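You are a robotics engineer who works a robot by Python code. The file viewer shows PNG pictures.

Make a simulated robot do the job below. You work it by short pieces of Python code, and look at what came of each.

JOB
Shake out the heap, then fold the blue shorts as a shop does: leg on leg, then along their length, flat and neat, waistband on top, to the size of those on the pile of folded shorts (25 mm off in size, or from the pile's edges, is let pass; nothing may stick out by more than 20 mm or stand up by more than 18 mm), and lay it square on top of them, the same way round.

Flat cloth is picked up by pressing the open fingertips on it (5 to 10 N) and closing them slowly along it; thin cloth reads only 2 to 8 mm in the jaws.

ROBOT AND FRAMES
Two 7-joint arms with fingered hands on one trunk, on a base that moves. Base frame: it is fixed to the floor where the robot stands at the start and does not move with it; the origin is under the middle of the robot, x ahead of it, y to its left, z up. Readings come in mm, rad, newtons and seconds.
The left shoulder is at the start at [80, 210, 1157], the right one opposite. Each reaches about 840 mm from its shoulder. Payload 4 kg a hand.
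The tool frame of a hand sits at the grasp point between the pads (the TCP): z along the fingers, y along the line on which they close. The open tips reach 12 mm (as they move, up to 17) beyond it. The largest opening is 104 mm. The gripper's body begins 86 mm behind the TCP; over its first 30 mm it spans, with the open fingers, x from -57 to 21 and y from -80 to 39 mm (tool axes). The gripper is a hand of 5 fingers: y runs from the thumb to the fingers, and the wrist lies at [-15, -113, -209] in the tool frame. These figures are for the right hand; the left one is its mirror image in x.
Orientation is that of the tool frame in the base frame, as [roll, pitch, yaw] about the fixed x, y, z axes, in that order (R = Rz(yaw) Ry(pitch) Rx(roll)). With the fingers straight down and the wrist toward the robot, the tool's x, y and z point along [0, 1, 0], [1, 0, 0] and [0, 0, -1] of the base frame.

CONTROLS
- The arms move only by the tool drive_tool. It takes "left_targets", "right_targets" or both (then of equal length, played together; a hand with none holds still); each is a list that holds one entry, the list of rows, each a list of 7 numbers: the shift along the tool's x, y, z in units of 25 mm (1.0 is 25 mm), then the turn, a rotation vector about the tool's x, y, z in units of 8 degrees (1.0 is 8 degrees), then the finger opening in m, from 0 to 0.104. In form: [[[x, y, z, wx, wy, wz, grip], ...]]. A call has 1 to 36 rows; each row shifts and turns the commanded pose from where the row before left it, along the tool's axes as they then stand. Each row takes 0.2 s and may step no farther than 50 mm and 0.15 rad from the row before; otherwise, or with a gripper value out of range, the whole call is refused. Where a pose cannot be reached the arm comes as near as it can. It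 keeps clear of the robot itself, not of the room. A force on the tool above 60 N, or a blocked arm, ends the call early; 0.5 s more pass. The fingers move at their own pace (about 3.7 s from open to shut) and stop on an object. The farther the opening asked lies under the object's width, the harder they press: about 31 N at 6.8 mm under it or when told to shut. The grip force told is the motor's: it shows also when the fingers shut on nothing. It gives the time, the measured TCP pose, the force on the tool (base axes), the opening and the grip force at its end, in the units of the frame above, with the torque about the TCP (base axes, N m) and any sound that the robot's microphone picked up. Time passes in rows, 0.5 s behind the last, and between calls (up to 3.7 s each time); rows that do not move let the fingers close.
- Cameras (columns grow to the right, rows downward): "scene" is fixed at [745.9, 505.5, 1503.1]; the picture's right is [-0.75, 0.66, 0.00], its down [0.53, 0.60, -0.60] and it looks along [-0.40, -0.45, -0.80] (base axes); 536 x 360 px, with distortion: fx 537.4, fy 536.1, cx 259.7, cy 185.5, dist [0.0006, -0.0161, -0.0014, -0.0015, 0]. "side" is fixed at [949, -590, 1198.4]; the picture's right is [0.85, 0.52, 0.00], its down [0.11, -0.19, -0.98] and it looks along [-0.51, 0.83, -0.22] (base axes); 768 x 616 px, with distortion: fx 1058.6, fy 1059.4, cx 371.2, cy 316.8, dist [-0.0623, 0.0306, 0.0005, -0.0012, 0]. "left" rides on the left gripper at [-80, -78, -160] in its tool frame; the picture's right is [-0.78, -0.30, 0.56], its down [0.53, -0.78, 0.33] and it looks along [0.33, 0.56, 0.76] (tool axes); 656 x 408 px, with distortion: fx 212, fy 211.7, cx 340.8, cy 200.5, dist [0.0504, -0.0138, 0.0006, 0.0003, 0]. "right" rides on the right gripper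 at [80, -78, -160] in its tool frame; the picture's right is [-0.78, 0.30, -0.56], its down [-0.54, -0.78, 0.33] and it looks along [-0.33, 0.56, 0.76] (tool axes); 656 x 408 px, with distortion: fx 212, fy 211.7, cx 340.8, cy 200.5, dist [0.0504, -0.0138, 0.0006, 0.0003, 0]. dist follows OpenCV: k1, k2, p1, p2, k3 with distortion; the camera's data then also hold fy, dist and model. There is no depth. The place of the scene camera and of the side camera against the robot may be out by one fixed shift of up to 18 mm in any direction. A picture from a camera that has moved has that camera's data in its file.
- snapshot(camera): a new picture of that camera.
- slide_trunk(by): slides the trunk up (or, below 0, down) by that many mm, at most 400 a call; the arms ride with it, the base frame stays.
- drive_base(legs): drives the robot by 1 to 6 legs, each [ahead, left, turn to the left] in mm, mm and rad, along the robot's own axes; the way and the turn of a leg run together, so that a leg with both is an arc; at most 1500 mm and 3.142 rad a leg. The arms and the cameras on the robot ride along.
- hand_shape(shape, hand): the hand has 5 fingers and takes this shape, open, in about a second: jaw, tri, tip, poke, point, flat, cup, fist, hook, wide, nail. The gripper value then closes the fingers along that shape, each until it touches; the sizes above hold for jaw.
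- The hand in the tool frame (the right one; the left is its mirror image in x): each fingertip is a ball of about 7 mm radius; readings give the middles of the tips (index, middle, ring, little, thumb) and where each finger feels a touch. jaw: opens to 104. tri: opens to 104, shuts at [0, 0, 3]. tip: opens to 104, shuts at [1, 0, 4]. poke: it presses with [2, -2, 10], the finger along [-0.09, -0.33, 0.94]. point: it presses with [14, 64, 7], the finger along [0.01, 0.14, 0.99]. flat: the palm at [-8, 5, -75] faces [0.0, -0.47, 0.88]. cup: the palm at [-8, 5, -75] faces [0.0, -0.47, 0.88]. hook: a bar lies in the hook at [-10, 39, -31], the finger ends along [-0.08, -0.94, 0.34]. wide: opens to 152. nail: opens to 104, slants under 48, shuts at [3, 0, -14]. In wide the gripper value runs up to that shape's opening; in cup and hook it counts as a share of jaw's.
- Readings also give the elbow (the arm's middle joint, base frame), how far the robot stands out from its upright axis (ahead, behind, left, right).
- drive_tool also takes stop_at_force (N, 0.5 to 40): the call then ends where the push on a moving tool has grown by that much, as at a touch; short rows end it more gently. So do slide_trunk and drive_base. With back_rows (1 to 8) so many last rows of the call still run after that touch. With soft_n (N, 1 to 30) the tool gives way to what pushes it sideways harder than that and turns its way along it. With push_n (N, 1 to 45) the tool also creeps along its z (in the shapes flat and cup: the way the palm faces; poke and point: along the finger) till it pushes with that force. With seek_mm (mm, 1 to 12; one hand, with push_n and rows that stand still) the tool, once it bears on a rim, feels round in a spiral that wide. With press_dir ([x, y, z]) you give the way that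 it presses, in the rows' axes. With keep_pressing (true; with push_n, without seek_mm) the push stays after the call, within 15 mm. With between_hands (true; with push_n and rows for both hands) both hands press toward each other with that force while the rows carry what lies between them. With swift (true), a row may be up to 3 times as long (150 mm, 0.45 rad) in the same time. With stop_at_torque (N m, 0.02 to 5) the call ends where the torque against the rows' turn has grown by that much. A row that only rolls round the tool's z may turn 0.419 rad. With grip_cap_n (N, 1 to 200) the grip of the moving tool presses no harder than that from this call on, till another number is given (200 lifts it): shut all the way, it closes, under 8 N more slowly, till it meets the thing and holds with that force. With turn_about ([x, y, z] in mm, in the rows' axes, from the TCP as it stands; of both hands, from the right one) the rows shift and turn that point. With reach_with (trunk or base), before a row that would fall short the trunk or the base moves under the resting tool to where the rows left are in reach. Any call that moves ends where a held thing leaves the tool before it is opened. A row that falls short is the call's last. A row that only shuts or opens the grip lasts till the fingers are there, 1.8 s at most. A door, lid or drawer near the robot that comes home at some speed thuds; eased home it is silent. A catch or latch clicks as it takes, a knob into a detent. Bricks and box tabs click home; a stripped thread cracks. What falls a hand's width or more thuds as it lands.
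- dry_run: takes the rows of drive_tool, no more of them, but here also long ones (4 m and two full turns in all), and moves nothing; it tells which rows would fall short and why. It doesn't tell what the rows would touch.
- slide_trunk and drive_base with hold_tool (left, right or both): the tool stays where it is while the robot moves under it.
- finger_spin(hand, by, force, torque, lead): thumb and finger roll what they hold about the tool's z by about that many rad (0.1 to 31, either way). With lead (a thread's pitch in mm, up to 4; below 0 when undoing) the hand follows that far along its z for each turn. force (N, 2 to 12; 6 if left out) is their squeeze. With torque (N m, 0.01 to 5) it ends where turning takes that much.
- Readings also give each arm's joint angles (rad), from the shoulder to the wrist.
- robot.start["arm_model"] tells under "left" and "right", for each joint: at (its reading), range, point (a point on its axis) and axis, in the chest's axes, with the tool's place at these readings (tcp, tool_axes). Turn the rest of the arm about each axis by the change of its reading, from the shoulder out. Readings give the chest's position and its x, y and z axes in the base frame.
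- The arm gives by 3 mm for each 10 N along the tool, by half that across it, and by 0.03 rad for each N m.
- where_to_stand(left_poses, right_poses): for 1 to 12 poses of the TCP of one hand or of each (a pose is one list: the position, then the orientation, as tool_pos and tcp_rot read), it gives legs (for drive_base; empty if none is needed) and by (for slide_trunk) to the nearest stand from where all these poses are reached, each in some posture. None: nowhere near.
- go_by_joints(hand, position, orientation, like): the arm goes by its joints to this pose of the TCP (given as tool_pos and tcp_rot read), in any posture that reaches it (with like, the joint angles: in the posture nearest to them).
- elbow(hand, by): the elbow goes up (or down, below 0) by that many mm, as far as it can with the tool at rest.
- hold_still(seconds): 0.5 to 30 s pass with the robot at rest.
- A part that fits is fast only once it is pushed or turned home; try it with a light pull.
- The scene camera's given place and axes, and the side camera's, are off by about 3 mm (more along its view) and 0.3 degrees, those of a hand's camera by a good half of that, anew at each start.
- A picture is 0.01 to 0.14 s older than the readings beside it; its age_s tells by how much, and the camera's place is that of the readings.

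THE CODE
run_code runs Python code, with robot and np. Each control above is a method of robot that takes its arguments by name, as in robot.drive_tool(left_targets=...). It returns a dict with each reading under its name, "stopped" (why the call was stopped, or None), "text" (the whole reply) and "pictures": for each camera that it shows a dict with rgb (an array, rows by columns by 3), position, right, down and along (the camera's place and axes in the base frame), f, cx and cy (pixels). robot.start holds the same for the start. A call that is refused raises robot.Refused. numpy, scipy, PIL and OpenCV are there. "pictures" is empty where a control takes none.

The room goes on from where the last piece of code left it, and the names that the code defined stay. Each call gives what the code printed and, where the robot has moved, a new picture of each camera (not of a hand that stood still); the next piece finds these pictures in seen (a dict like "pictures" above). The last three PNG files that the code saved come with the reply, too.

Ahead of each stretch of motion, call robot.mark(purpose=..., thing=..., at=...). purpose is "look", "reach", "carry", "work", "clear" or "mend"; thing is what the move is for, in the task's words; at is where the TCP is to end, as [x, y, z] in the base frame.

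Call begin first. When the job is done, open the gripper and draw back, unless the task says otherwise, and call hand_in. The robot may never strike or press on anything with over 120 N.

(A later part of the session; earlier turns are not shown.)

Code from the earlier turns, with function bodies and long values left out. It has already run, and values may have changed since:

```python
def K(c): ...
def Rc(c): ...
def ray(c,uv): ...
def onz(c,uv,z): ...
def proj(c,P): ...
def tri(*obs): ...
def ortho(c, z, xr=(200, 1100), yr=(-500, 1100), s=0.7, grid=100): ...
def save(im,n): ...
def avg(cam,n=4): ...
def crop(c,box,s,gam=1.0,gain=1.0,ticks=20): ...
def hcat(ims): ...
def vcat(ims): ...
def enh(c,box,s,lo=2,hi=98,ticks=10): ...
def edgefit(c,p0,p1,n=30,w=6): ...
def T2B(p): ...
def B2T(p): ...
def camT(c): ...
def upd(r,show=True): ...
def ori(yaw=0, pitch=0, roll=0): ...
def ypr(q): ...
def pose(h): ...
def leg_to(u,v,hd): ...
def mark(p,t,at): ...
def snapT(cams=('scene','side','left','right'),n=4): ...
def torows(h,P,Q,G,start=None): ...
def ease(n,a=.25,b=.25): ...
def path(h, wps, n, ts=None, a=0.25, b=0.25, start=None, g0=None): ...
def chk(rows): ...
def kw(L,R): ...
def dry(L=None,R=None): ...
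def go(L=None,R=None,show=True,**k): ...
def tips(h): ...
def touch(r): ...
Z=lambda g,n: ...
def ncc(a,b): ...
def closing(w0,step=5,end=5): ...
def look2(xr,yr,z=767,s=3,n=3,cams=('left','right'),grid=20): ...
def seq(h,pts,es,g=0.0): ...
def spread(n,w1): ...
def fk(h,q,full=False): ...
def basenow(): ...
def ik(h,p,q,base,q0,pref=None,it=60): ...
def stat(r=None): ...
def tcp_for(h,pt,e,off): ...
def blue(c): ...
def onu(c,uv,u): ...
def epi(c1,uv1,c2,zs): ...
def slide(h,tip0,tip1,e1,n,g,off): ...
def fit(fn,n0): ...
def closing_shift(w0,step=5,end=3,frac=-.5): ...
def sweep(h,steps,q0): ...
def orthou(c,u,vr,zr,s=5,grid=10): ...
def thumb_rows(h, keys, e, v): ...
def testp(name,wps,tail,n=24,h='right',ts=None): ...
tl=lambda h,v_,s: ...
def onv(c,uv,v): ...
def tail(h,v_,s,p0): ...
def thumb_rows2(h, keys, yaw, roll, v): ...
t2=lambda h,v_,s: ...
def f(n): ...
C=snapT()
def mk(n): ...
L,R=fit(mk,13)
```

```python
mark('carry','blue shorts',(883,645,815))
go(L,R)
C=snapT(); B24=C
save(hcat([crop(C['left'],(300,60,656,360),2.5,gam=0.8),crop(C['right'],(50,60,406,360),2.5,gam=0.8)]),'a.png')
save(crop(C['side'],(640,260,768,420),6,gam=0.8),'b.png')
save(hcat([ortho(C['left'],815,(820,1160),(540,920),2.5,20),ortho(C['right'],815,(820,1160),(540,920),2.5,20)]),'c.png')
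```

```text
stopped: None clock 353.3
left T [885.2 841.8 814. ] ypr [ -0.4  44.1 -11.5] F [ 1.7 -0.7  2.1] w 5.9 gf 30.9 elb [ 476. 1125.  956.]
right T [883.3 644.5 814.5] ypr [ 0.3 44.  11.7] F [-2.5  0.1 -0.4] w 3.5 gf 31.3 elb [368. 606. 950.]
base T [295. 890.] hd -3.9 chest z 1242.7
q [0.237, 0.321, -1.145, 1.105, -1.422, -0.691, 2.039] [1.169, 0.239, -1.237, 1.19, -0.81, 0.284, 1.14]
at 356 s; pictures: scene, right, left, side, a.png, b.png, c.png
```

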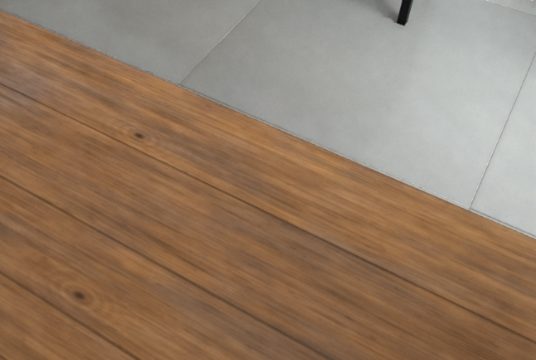

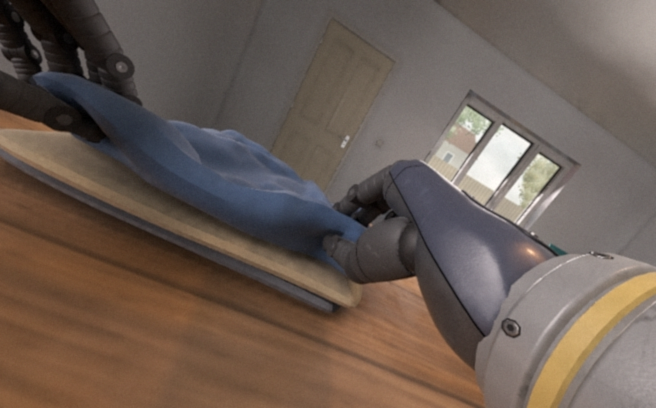

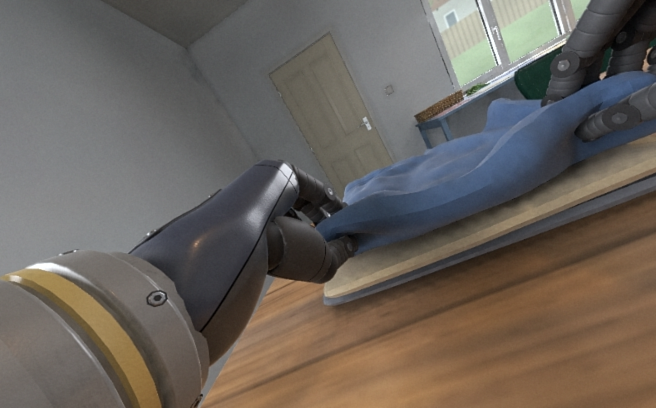

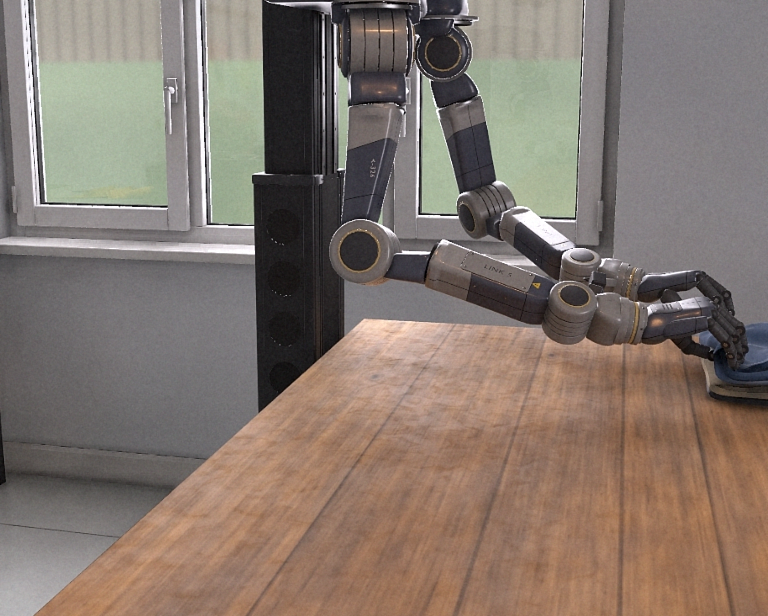

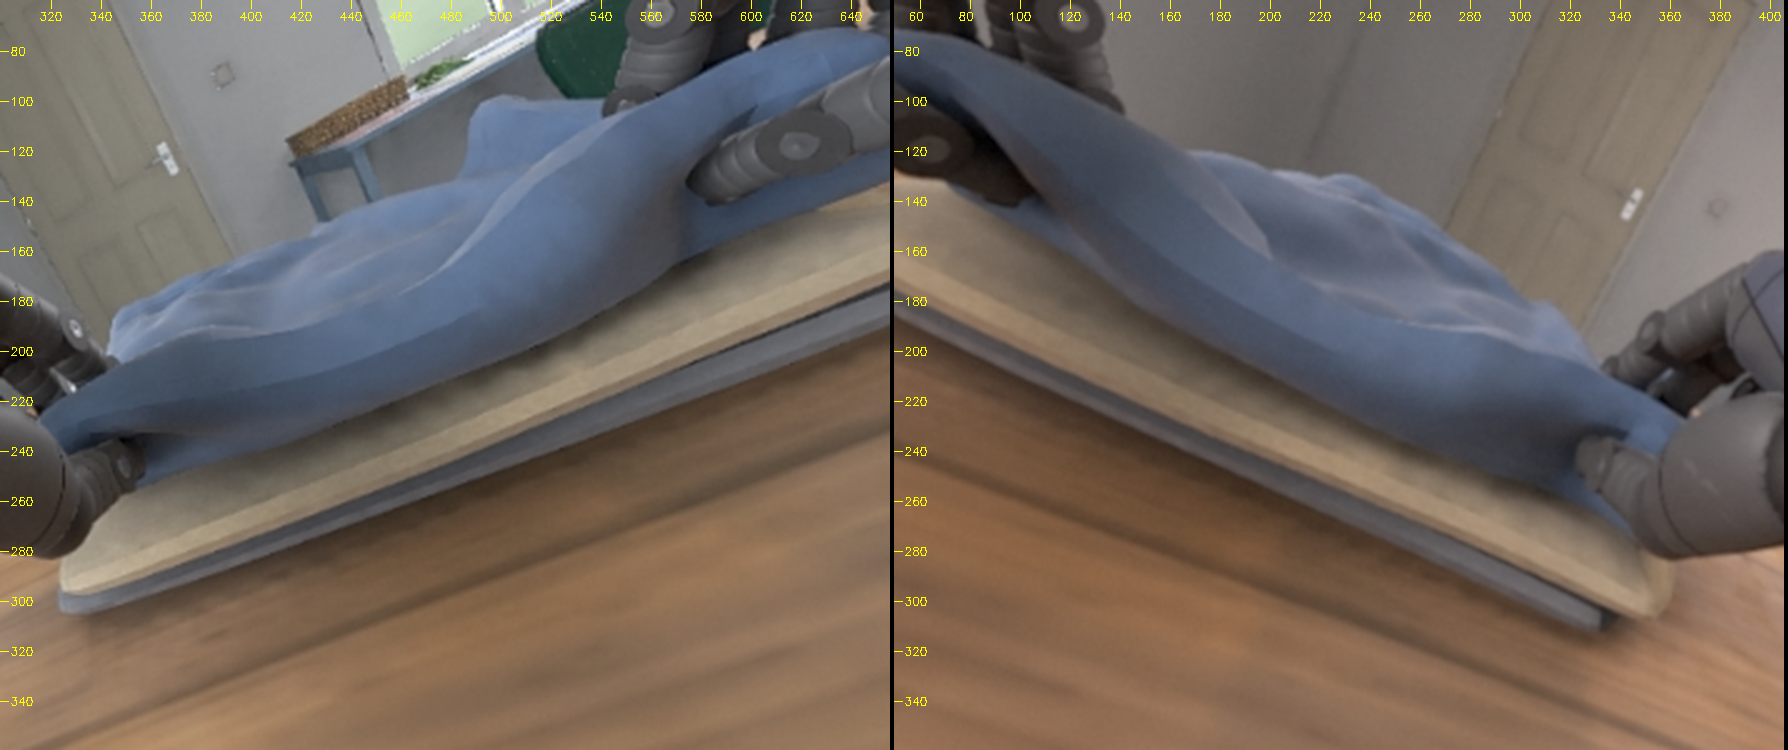

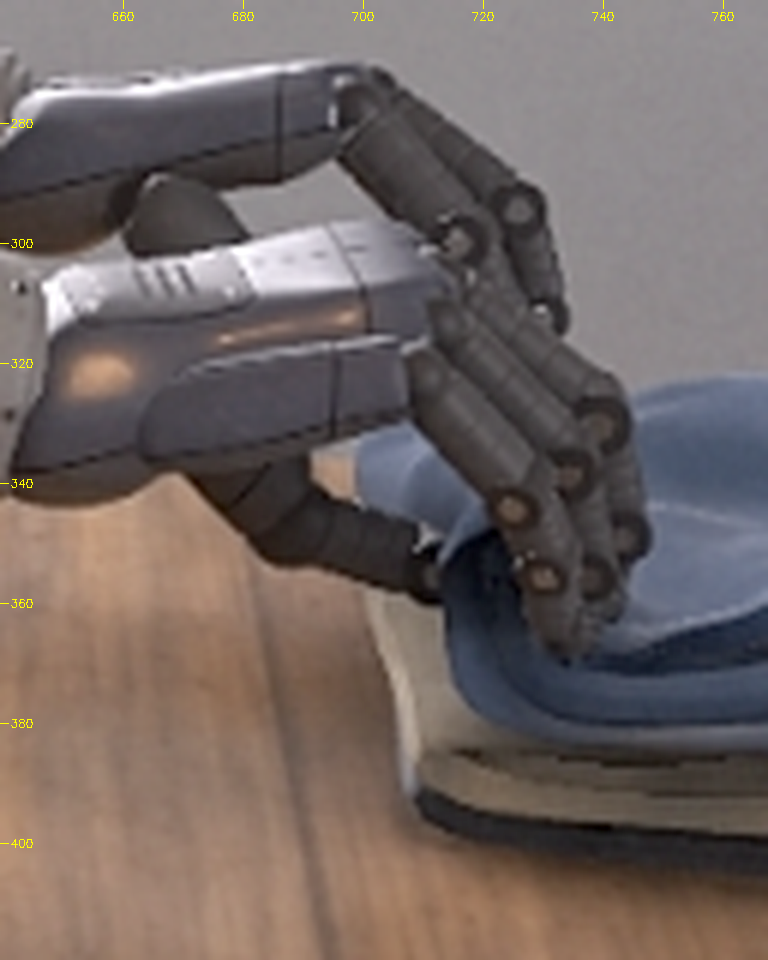

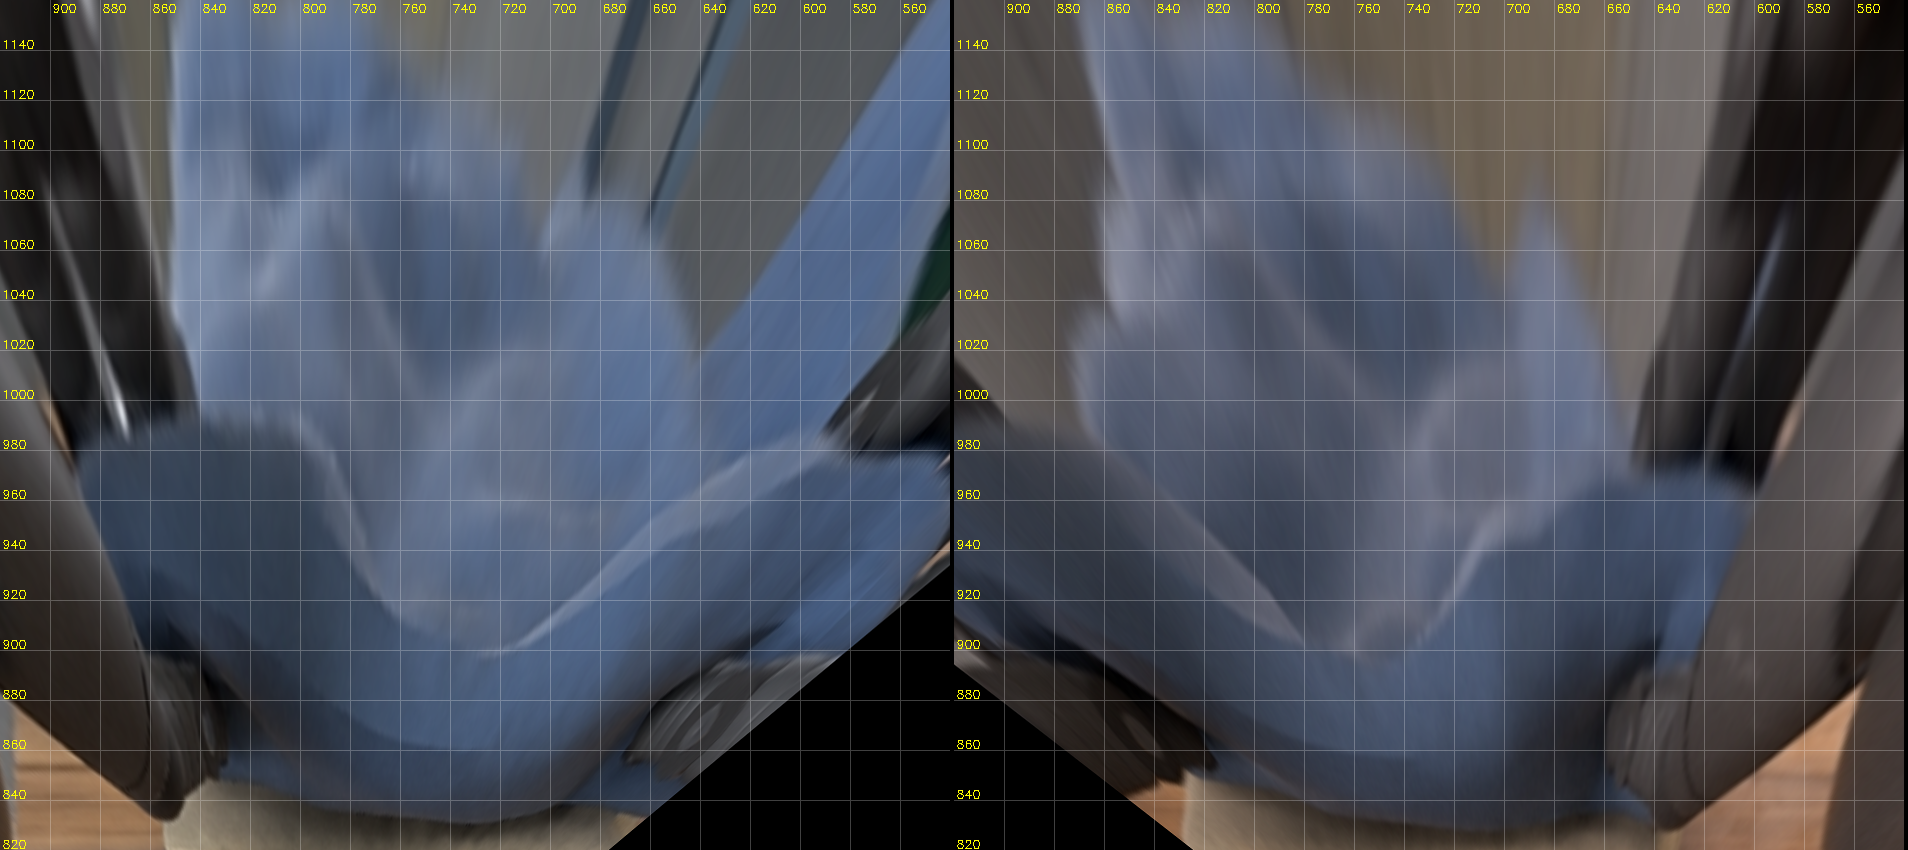

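```python
for v in (590,610,630,650,670):
    print(v,[onv(C['left'],p,v).round() for p in ((492,100),(486,128),(540,100))])
for v in (600,620,650,700,800,870):
    print('side',v,[onv(C['side'],p,v).round() for p in ((762,322),(745,327),(768,360),(768,372),(768,380),(768,385),(714,360))])
save(vcat([crop(C['left'],(440,70,600,160),8,gam=0.7),crop(C['right'],(270,140,430,240),8,gam=0.7)]),'a.png')
```

```text
590 [array([1063.,  590.,  839.]), array([1101.,  590.,  798.]), array([988., 590., 823.])]
610 [array([1029.,  610.,  844.]), array([1063.,  610.,  806.]), array([961., 610., 829.])]
630 [array([995., 630., 848.]), array([1025.,  630.,  815.]), array([934., 630., 835.])]
650 [array([960., 650., 852.]), array([987., 650., 823.]), array([907., 650., 841.])]
670 [array([926., 670., 857.]), array([949., 670., 831.]), array([880., 670., 847.])]
side 600 [array([911., 600., 886.]), array([889., 600., 878.]), array([923., 600., 834.]), array([924., 600., 817.]), array([925., 600., 806.]), array([925., 600., 799.]), array([852., 600., 830.])]
side 620 [array([914., 620., 881.]), array([892., 620., 873.]), array([926., 620., 829.]), array([927., 620., 812.]), array([928., 620., 801.]), array([928., 620., 793.]), array([854., 620., 824.])]
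side 650 [array([918., 650., 875.]), array([895., 650., 867.]), array([930., 650., 821.]), array([931., 650., 804.]), array([932., 650., 792.]), array([933., 650., 785.]), array([857., 650., 817.])]
side 700 [array([924., 700., 864.]), array([901., 700., 856.]), array([937., 700., 809.]), array([938., 700., 791.]), array([939., 700., 779.]), array([940., 700., 771.]), array([862., 700., 804.])]
side 800 [array([937., 800., 843.]), array([913., 800., 834.]), array([951., 800., 784.]), array([952., 800., 765.]), array([953., 800., 752.]), array([954., 800., 744.]), array([871., 800., 779.])]
side 870 [array([947., 870., 828.]), array([921., 870., 818.]), array([961., 870., 766.]), array([962., 870., 746.]), array([963., 870., 733.]), array([964., 870., 725.]), array([877., 870., 761.])]
at 356 s; pictures: a.png
```

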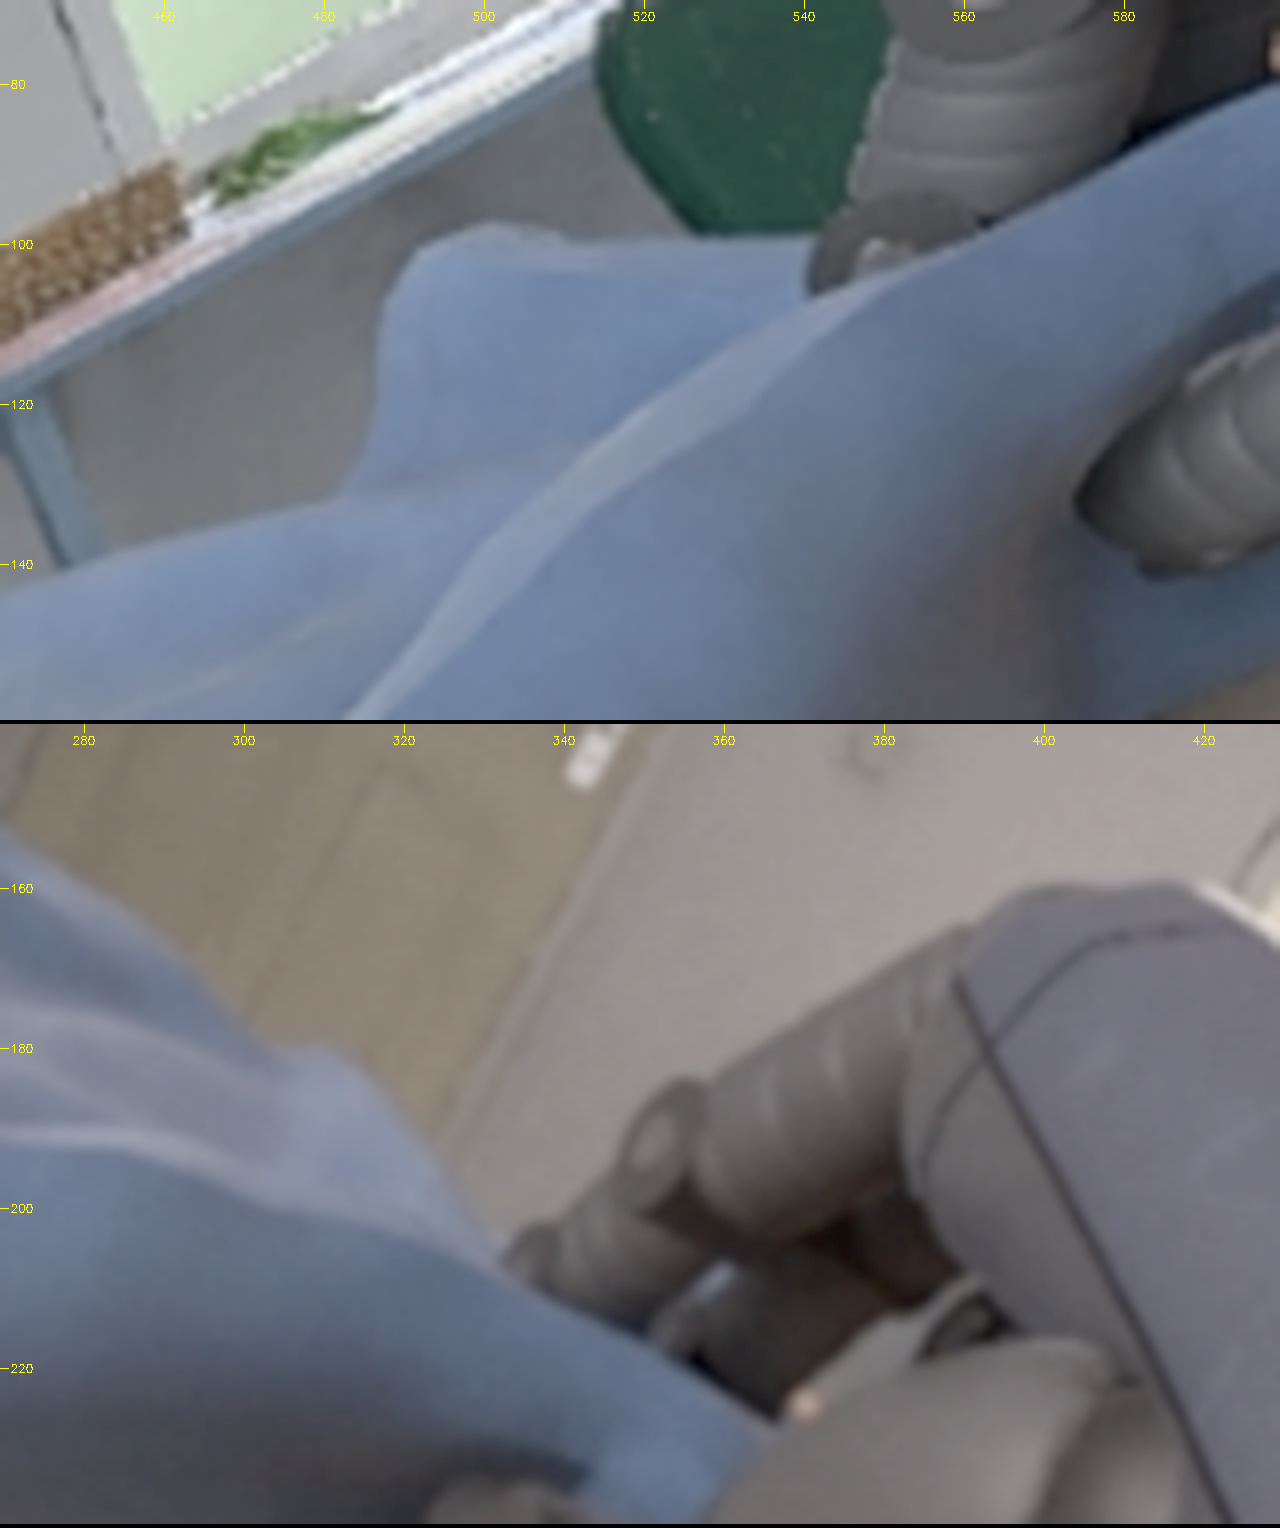

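```python
save(vcat([crop(C['left'],(330,130,490,230),8,gam=0.8),crop(C['right'],(160,110,320,210),8,gam=0.8)]),'a.png')
save(vcat([orthou(C['left'],1060,(560,920),(770,880),4,20),orthou(C['right'],1060,(560,920),(770,880),4,20)]),'b.png')
print(C['left']['position'],C['right']['position'])
```

```text
[708.5407689  796.41149465 884.4       ] [706.2527551  690.55737337 884.4       ]
at 356 s; pictures: a.png, b.png
```

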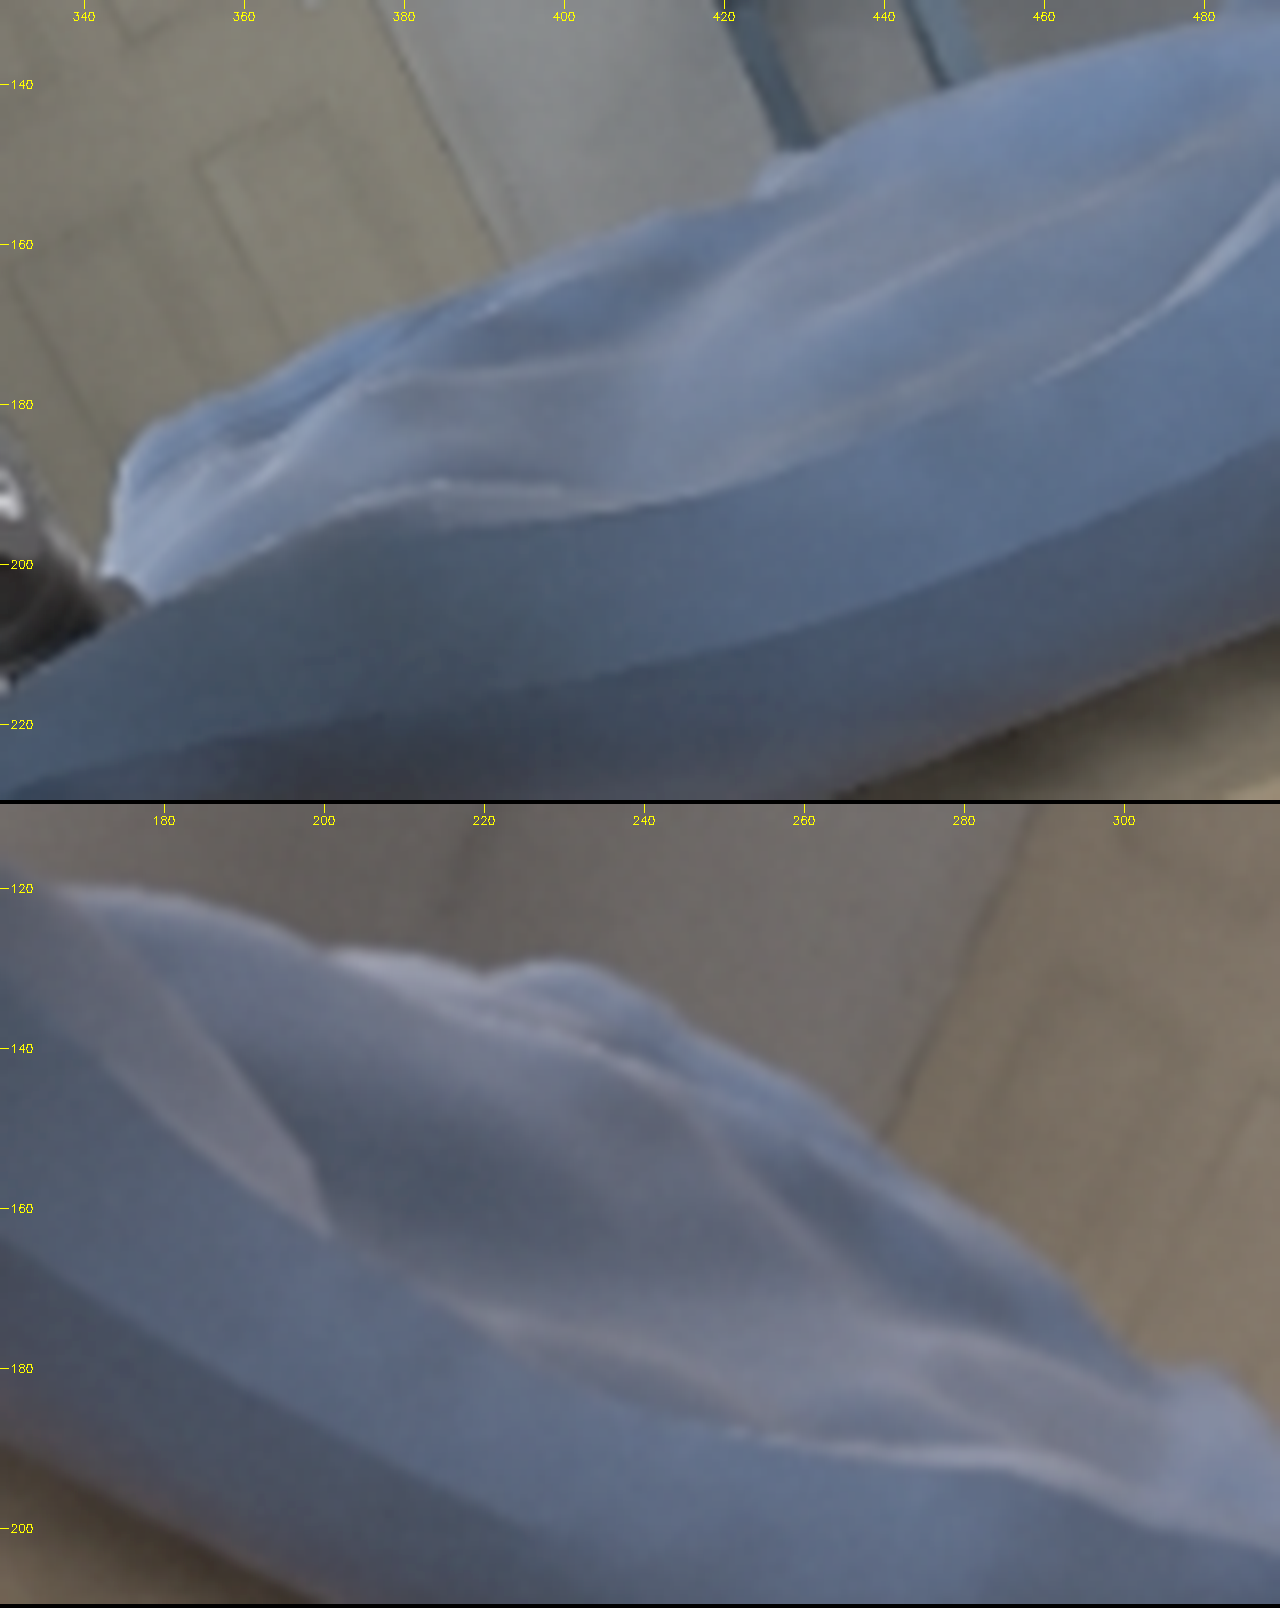

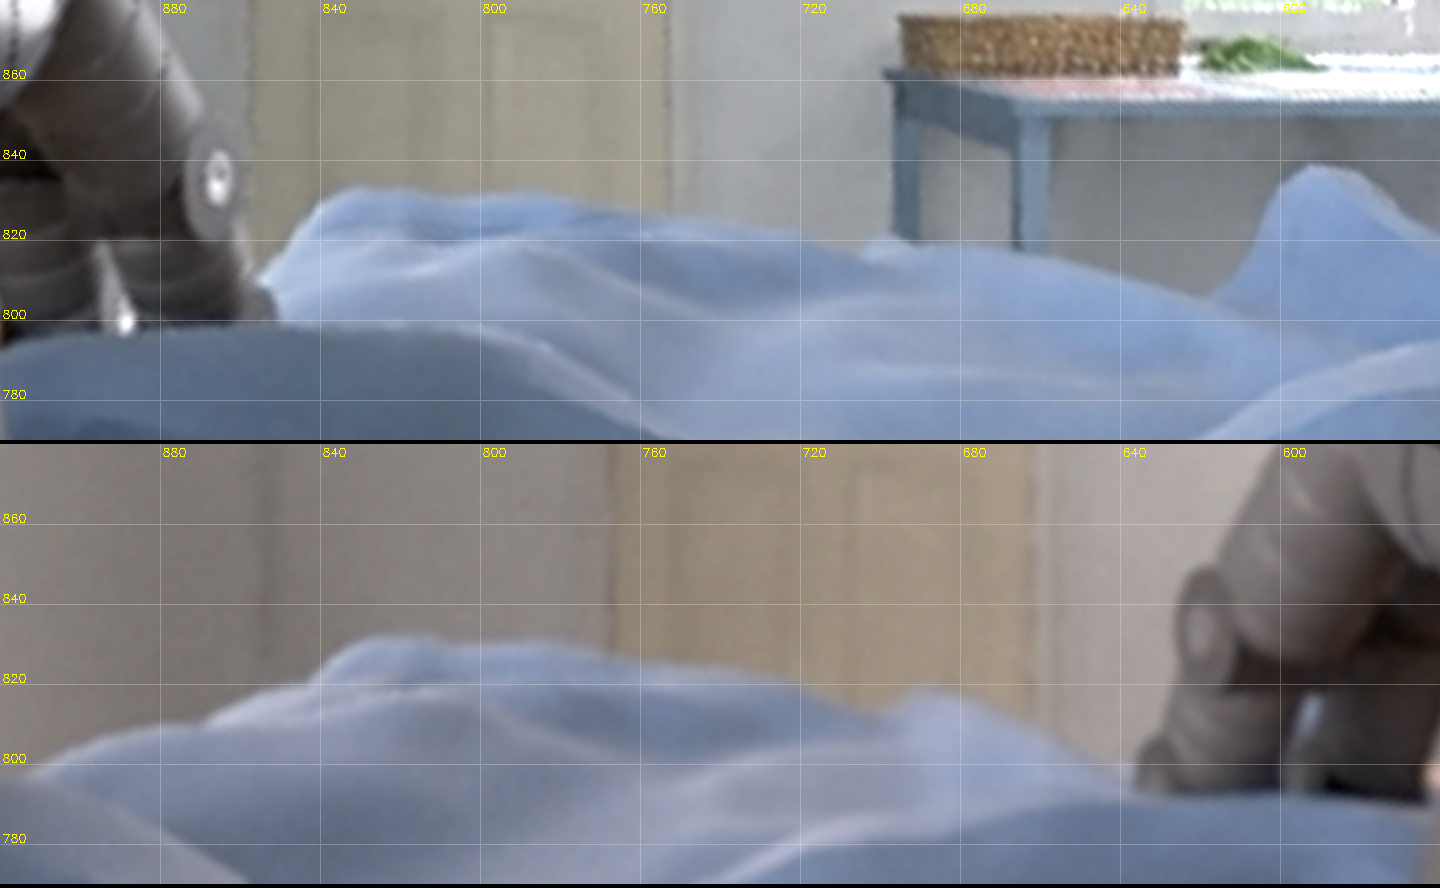

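```python
print(tri((C['right'],(34,78)),(C['side'],(700,336))))
for u in (850,860,870,880):
    print(u, onu(C['right'],(34,78),u).round(), onu(C['left'],(317,226),u).round(), onu(C['left'],(640,70),u).round())
print(tri((C['right'],(366,290)),(C['side'],(730,383))))
save(vcat([crop(C['right'],(0,50,160,180),6,gam=0.7),crop(C['left'],(270,190,430,320),6,gam=0.7)]),'a.png')
```

```text
(array([852.2, 848.8, 819.9]), [15.1, 15.1])
850 [850. 848. 836.] [850. 845. 847.] [850. 643. 842.]
860 [860. 859. 832.] [860. 849. 844.] [860. 632. 839.]
870 [870. 870. 829.] [870. 852. 842.] [870. 621. 836.]
880 [880. 881. 826.] [880. 855. 839.] [880. 611. 833.]
(array([872.8, 602.3, 793.1]), [5.6, 5.6])
at 356 s; pictures: a.png
```

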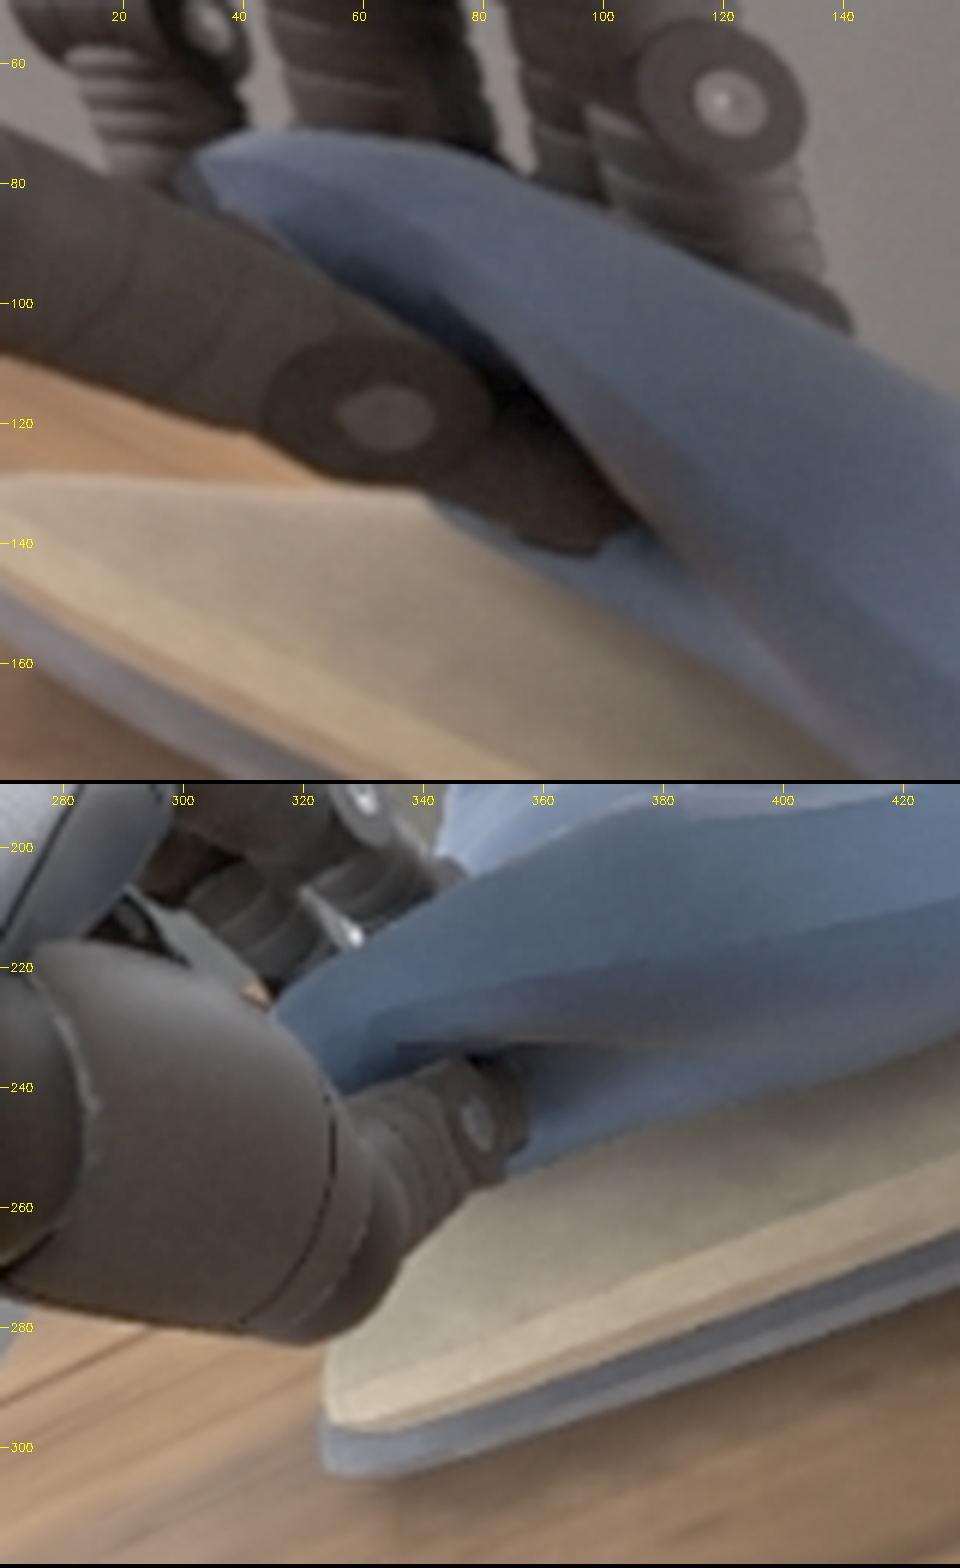

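```python
from scipy.interpolate import PchipInterpolator
for h in ('left','right'):
    p,q=pose(h)[:2]
    print(h,type(q), (q.inv().apply(tips(h)[4]-p) if hasattr(q,'inv') else q.T@(tips(h)[4]-p)).round(1))
def mk(n):
    L=path('left',[((885,856,815),(0,44,-12),0),((885,850,813),(0,44,-12),0)],n,ts=[0.65,1.0])
    R=path('right',[((883,659,815),(0,44,12),0),((883,653,813),(0,44,12),0)],n,ts=[0.65,1.0])
    return L,R
try:
    L,R=fit(mk,7)
    print(len(L)); print(np.round(L,2)); dry(L,R)
except Exception as e:
    print('err',e)
```

```text
left <class 'scipy.spatial.transform._rotation.Rotation'> [-2.  -4.3  1.7]
right <class 'scipy.spatial.transform._rotation.Rotation'> [ 4.  -3.7  0.8]
7
[[ 0.09  0.01 -0.03  0.   -0.   -0.01  0.  ]
 [ 0.22  0.01 -0.06  0.   -0.01 -0.01  0.  ]
 [ 0.16  0.   -0.04  0.   -0.01 -0.01  0.  ]
 [ 0.07  0.   -0.02  0.   -0.   -0.01  0.  ]
 [-0.03 -0.01  0.02  0.   -0.   -0.    0.  ]
 [-0.13 -0.03  0.06  0.    0.    0.    0.  ]
 [-0.06 -0.01  0.03  0.    0.    0.    0.  ]]
steps [(np.float64(5.7), np.float64(0.002)), (np.float64(5.8), np.float64(0.002))]
every row is in reach
left fingertips at the last pose, as now bent (base frame): [[590.0, 1078.0, 820.0], [586.0, 1098.0, 818.0], [576.0, 1112.0, 812.0], [565.0, 1127.0, 820.0], [574.0, 1079.0, 809.0]]
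right fingertips at the last pose, as now bent (base frame): [[644.0, 909.0, 820.0], [651.0, 889.0, 816.0], [650.0, 872.0, 810.0], [651.0, 854.0, 818.0], [631.0, 899.0, 810.0]]
at 360 s; pictures: scene, side
```

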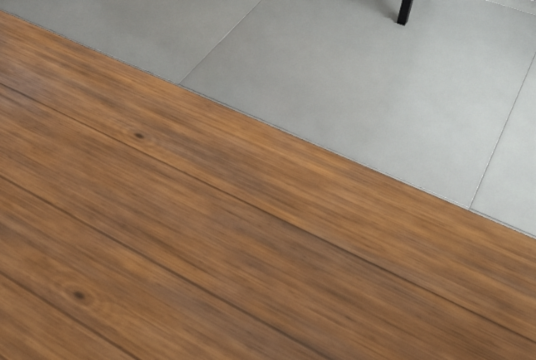

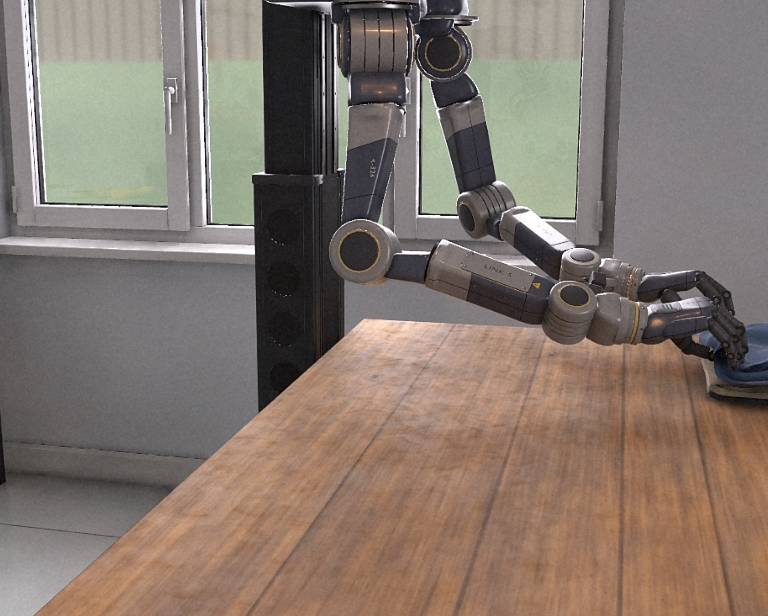

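```python
mark('carry','blue shorts',(883,653,813))
go(L,R,show=False)
def rel(h,du,v,roll):
    keys=np.array([(0,884.5,813,3),(1,885.5,814,8),(6,890,825,33),(10,879,835,55),(13,846,842,70),(16,812,848,70),(17,808,849,70)],float)
    t=np.arange(1,18)
    K=PchipInterpolator(keys[:,0],keys[:,1:3])(t); W=np.interp(t,keys[:,0],keys[:,3])
    P=np.array([[k[0]+du,v,k[1]] for k in K]); Q=[ori(0,44,roll)]*len(t)
    return torows(h,P,Q,W)
L=rel('left',0.5,850,-12); R=rel('right',-1.5,653,12)
print(np.round(L,3)[[0,5,-1]])
dry(L,R)
```

```text
[[-0.022  0.042  0.012 -0.008 -0.     0.02   0.104]
 [-0.013  0.077 -0.06   0.     0.     0.     0.104]
 [-0.029 -0.087 -0.137  0.     0.     0.     0.104]]
steps [(np.float64(12.9), np.float64(0.003)), (np.float64(12.9), np.float64(0.004))]
every row is in reach
left fingertips at the last pose, as now bent (base frame): [[517.0, 1054.0, 856.0], [514.0, 1074.0, 854.0], [504.0, 1088.0, 848.0], [492.0, 1103.0, 856.0], [501.0, 1055.0, 845.0]]
right fingertips at the last pose, as now bent (base frame): [[572.0, 885.0, 857.0], [579.0, 865.0, 853.0], [578.0, 848.0, 847.0], [579.0, 830.0, 854.0], [559.0, 875.0, 846.0]]
at 361 s; pictures: scene, right, left, side
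```

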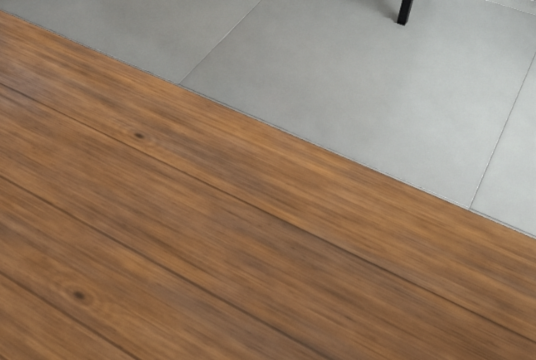

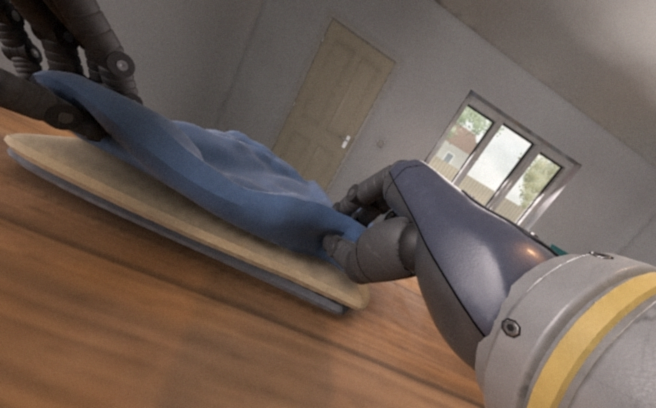

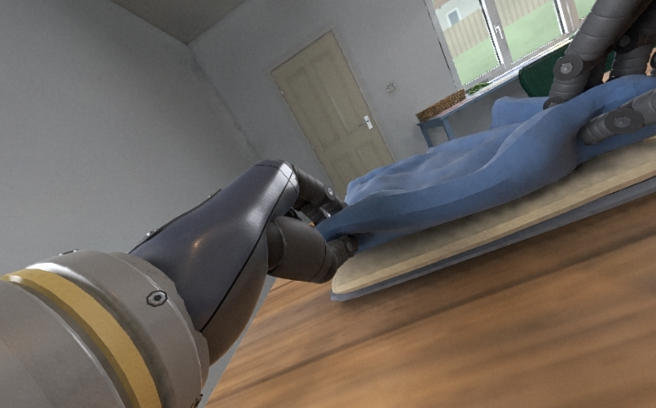

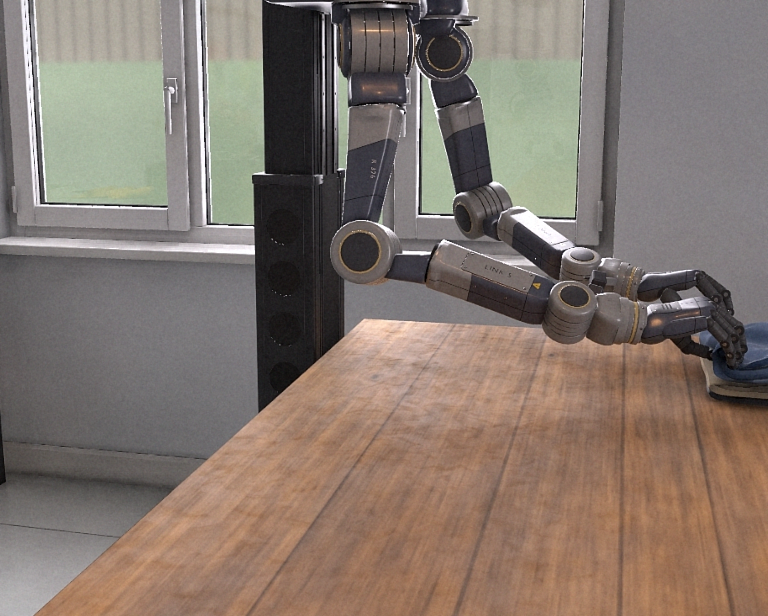

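```python
def rel(h,du,v,roll):
    keys=np.array([(0,884.5,813,3),(1,885.5,814,9),(6,890,825,33),(10,879,835,55),(13,846,842,70),(16,812,848,70),(17,808,849,70)],float)
    t=np.arange(1,18)
    K=PchipInterpolator(keys[:,0],keys[:,1:3])(t); W=np.interp(t,keys[:,0],keys[:,3])
    P=np.array([[k[0]+du,v,k[1]] for k in K]); Q=[ori(0,44,roll)]*len(t)
    return torows(h,P,Q,W/1000)
L=rel('left',0.5,850,-12); R=rel('right',-1.5,653,12)
print(np.round(L,3)[:,6])
assert 0.008<L[0][6]<0.01
mark('clear','blue shorts',(806.5,653,849))
go(L,R)
C=snapT(); B25=C
save(hcat([crop(C['left'],(280,60,656,360),2.5,gam=0.8),crop(C['right'],(50,60,426,360),2.5,gam=0.8)]),'a.png')
save(crop(C['side'],(640,260,768,420),6,gam=0.8),'b.png')
save(vcat([orthou(C['left'],1020,(540,920),(760,880),4,20),orthou(C['right'],1020,(540,920),(760,880),4,20)]),'c.png')
```

```text
[0.009 0.014 0.019 0.023 0.028 0.033 0.038 0.044 0.05  0.055 0.06  0.065
 0.07  0.07  0.07  0.07  0.07 ]
stopped: None clock 365.4
left T [808.5 849.6 848.4] ypr [  0.1  43.8 -12. ] F [ 2.8 -0.3 -0.8] w 69.8 gf 0.0 elb [ 349. 1091.  945.]
right T [806.5 652.5 848.7] ypr [-0.5 44.1 12.6] F [-0.7 -1.4 -0.7] w 70.6 gf 0.1 elb [295. 539. 983.]
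base T [295. 890.] hd -3.9 chest z 1242.4
q [0.499, -0.105, -1.082, 1.456, -1.662, -0.49, 1.799] [1.864, 0.487, -2.164, 1.545, 0.405, 0.148, 0.169]
at 365 s; pictures: scene, right, left, side, a.png, b.png, c.png
```

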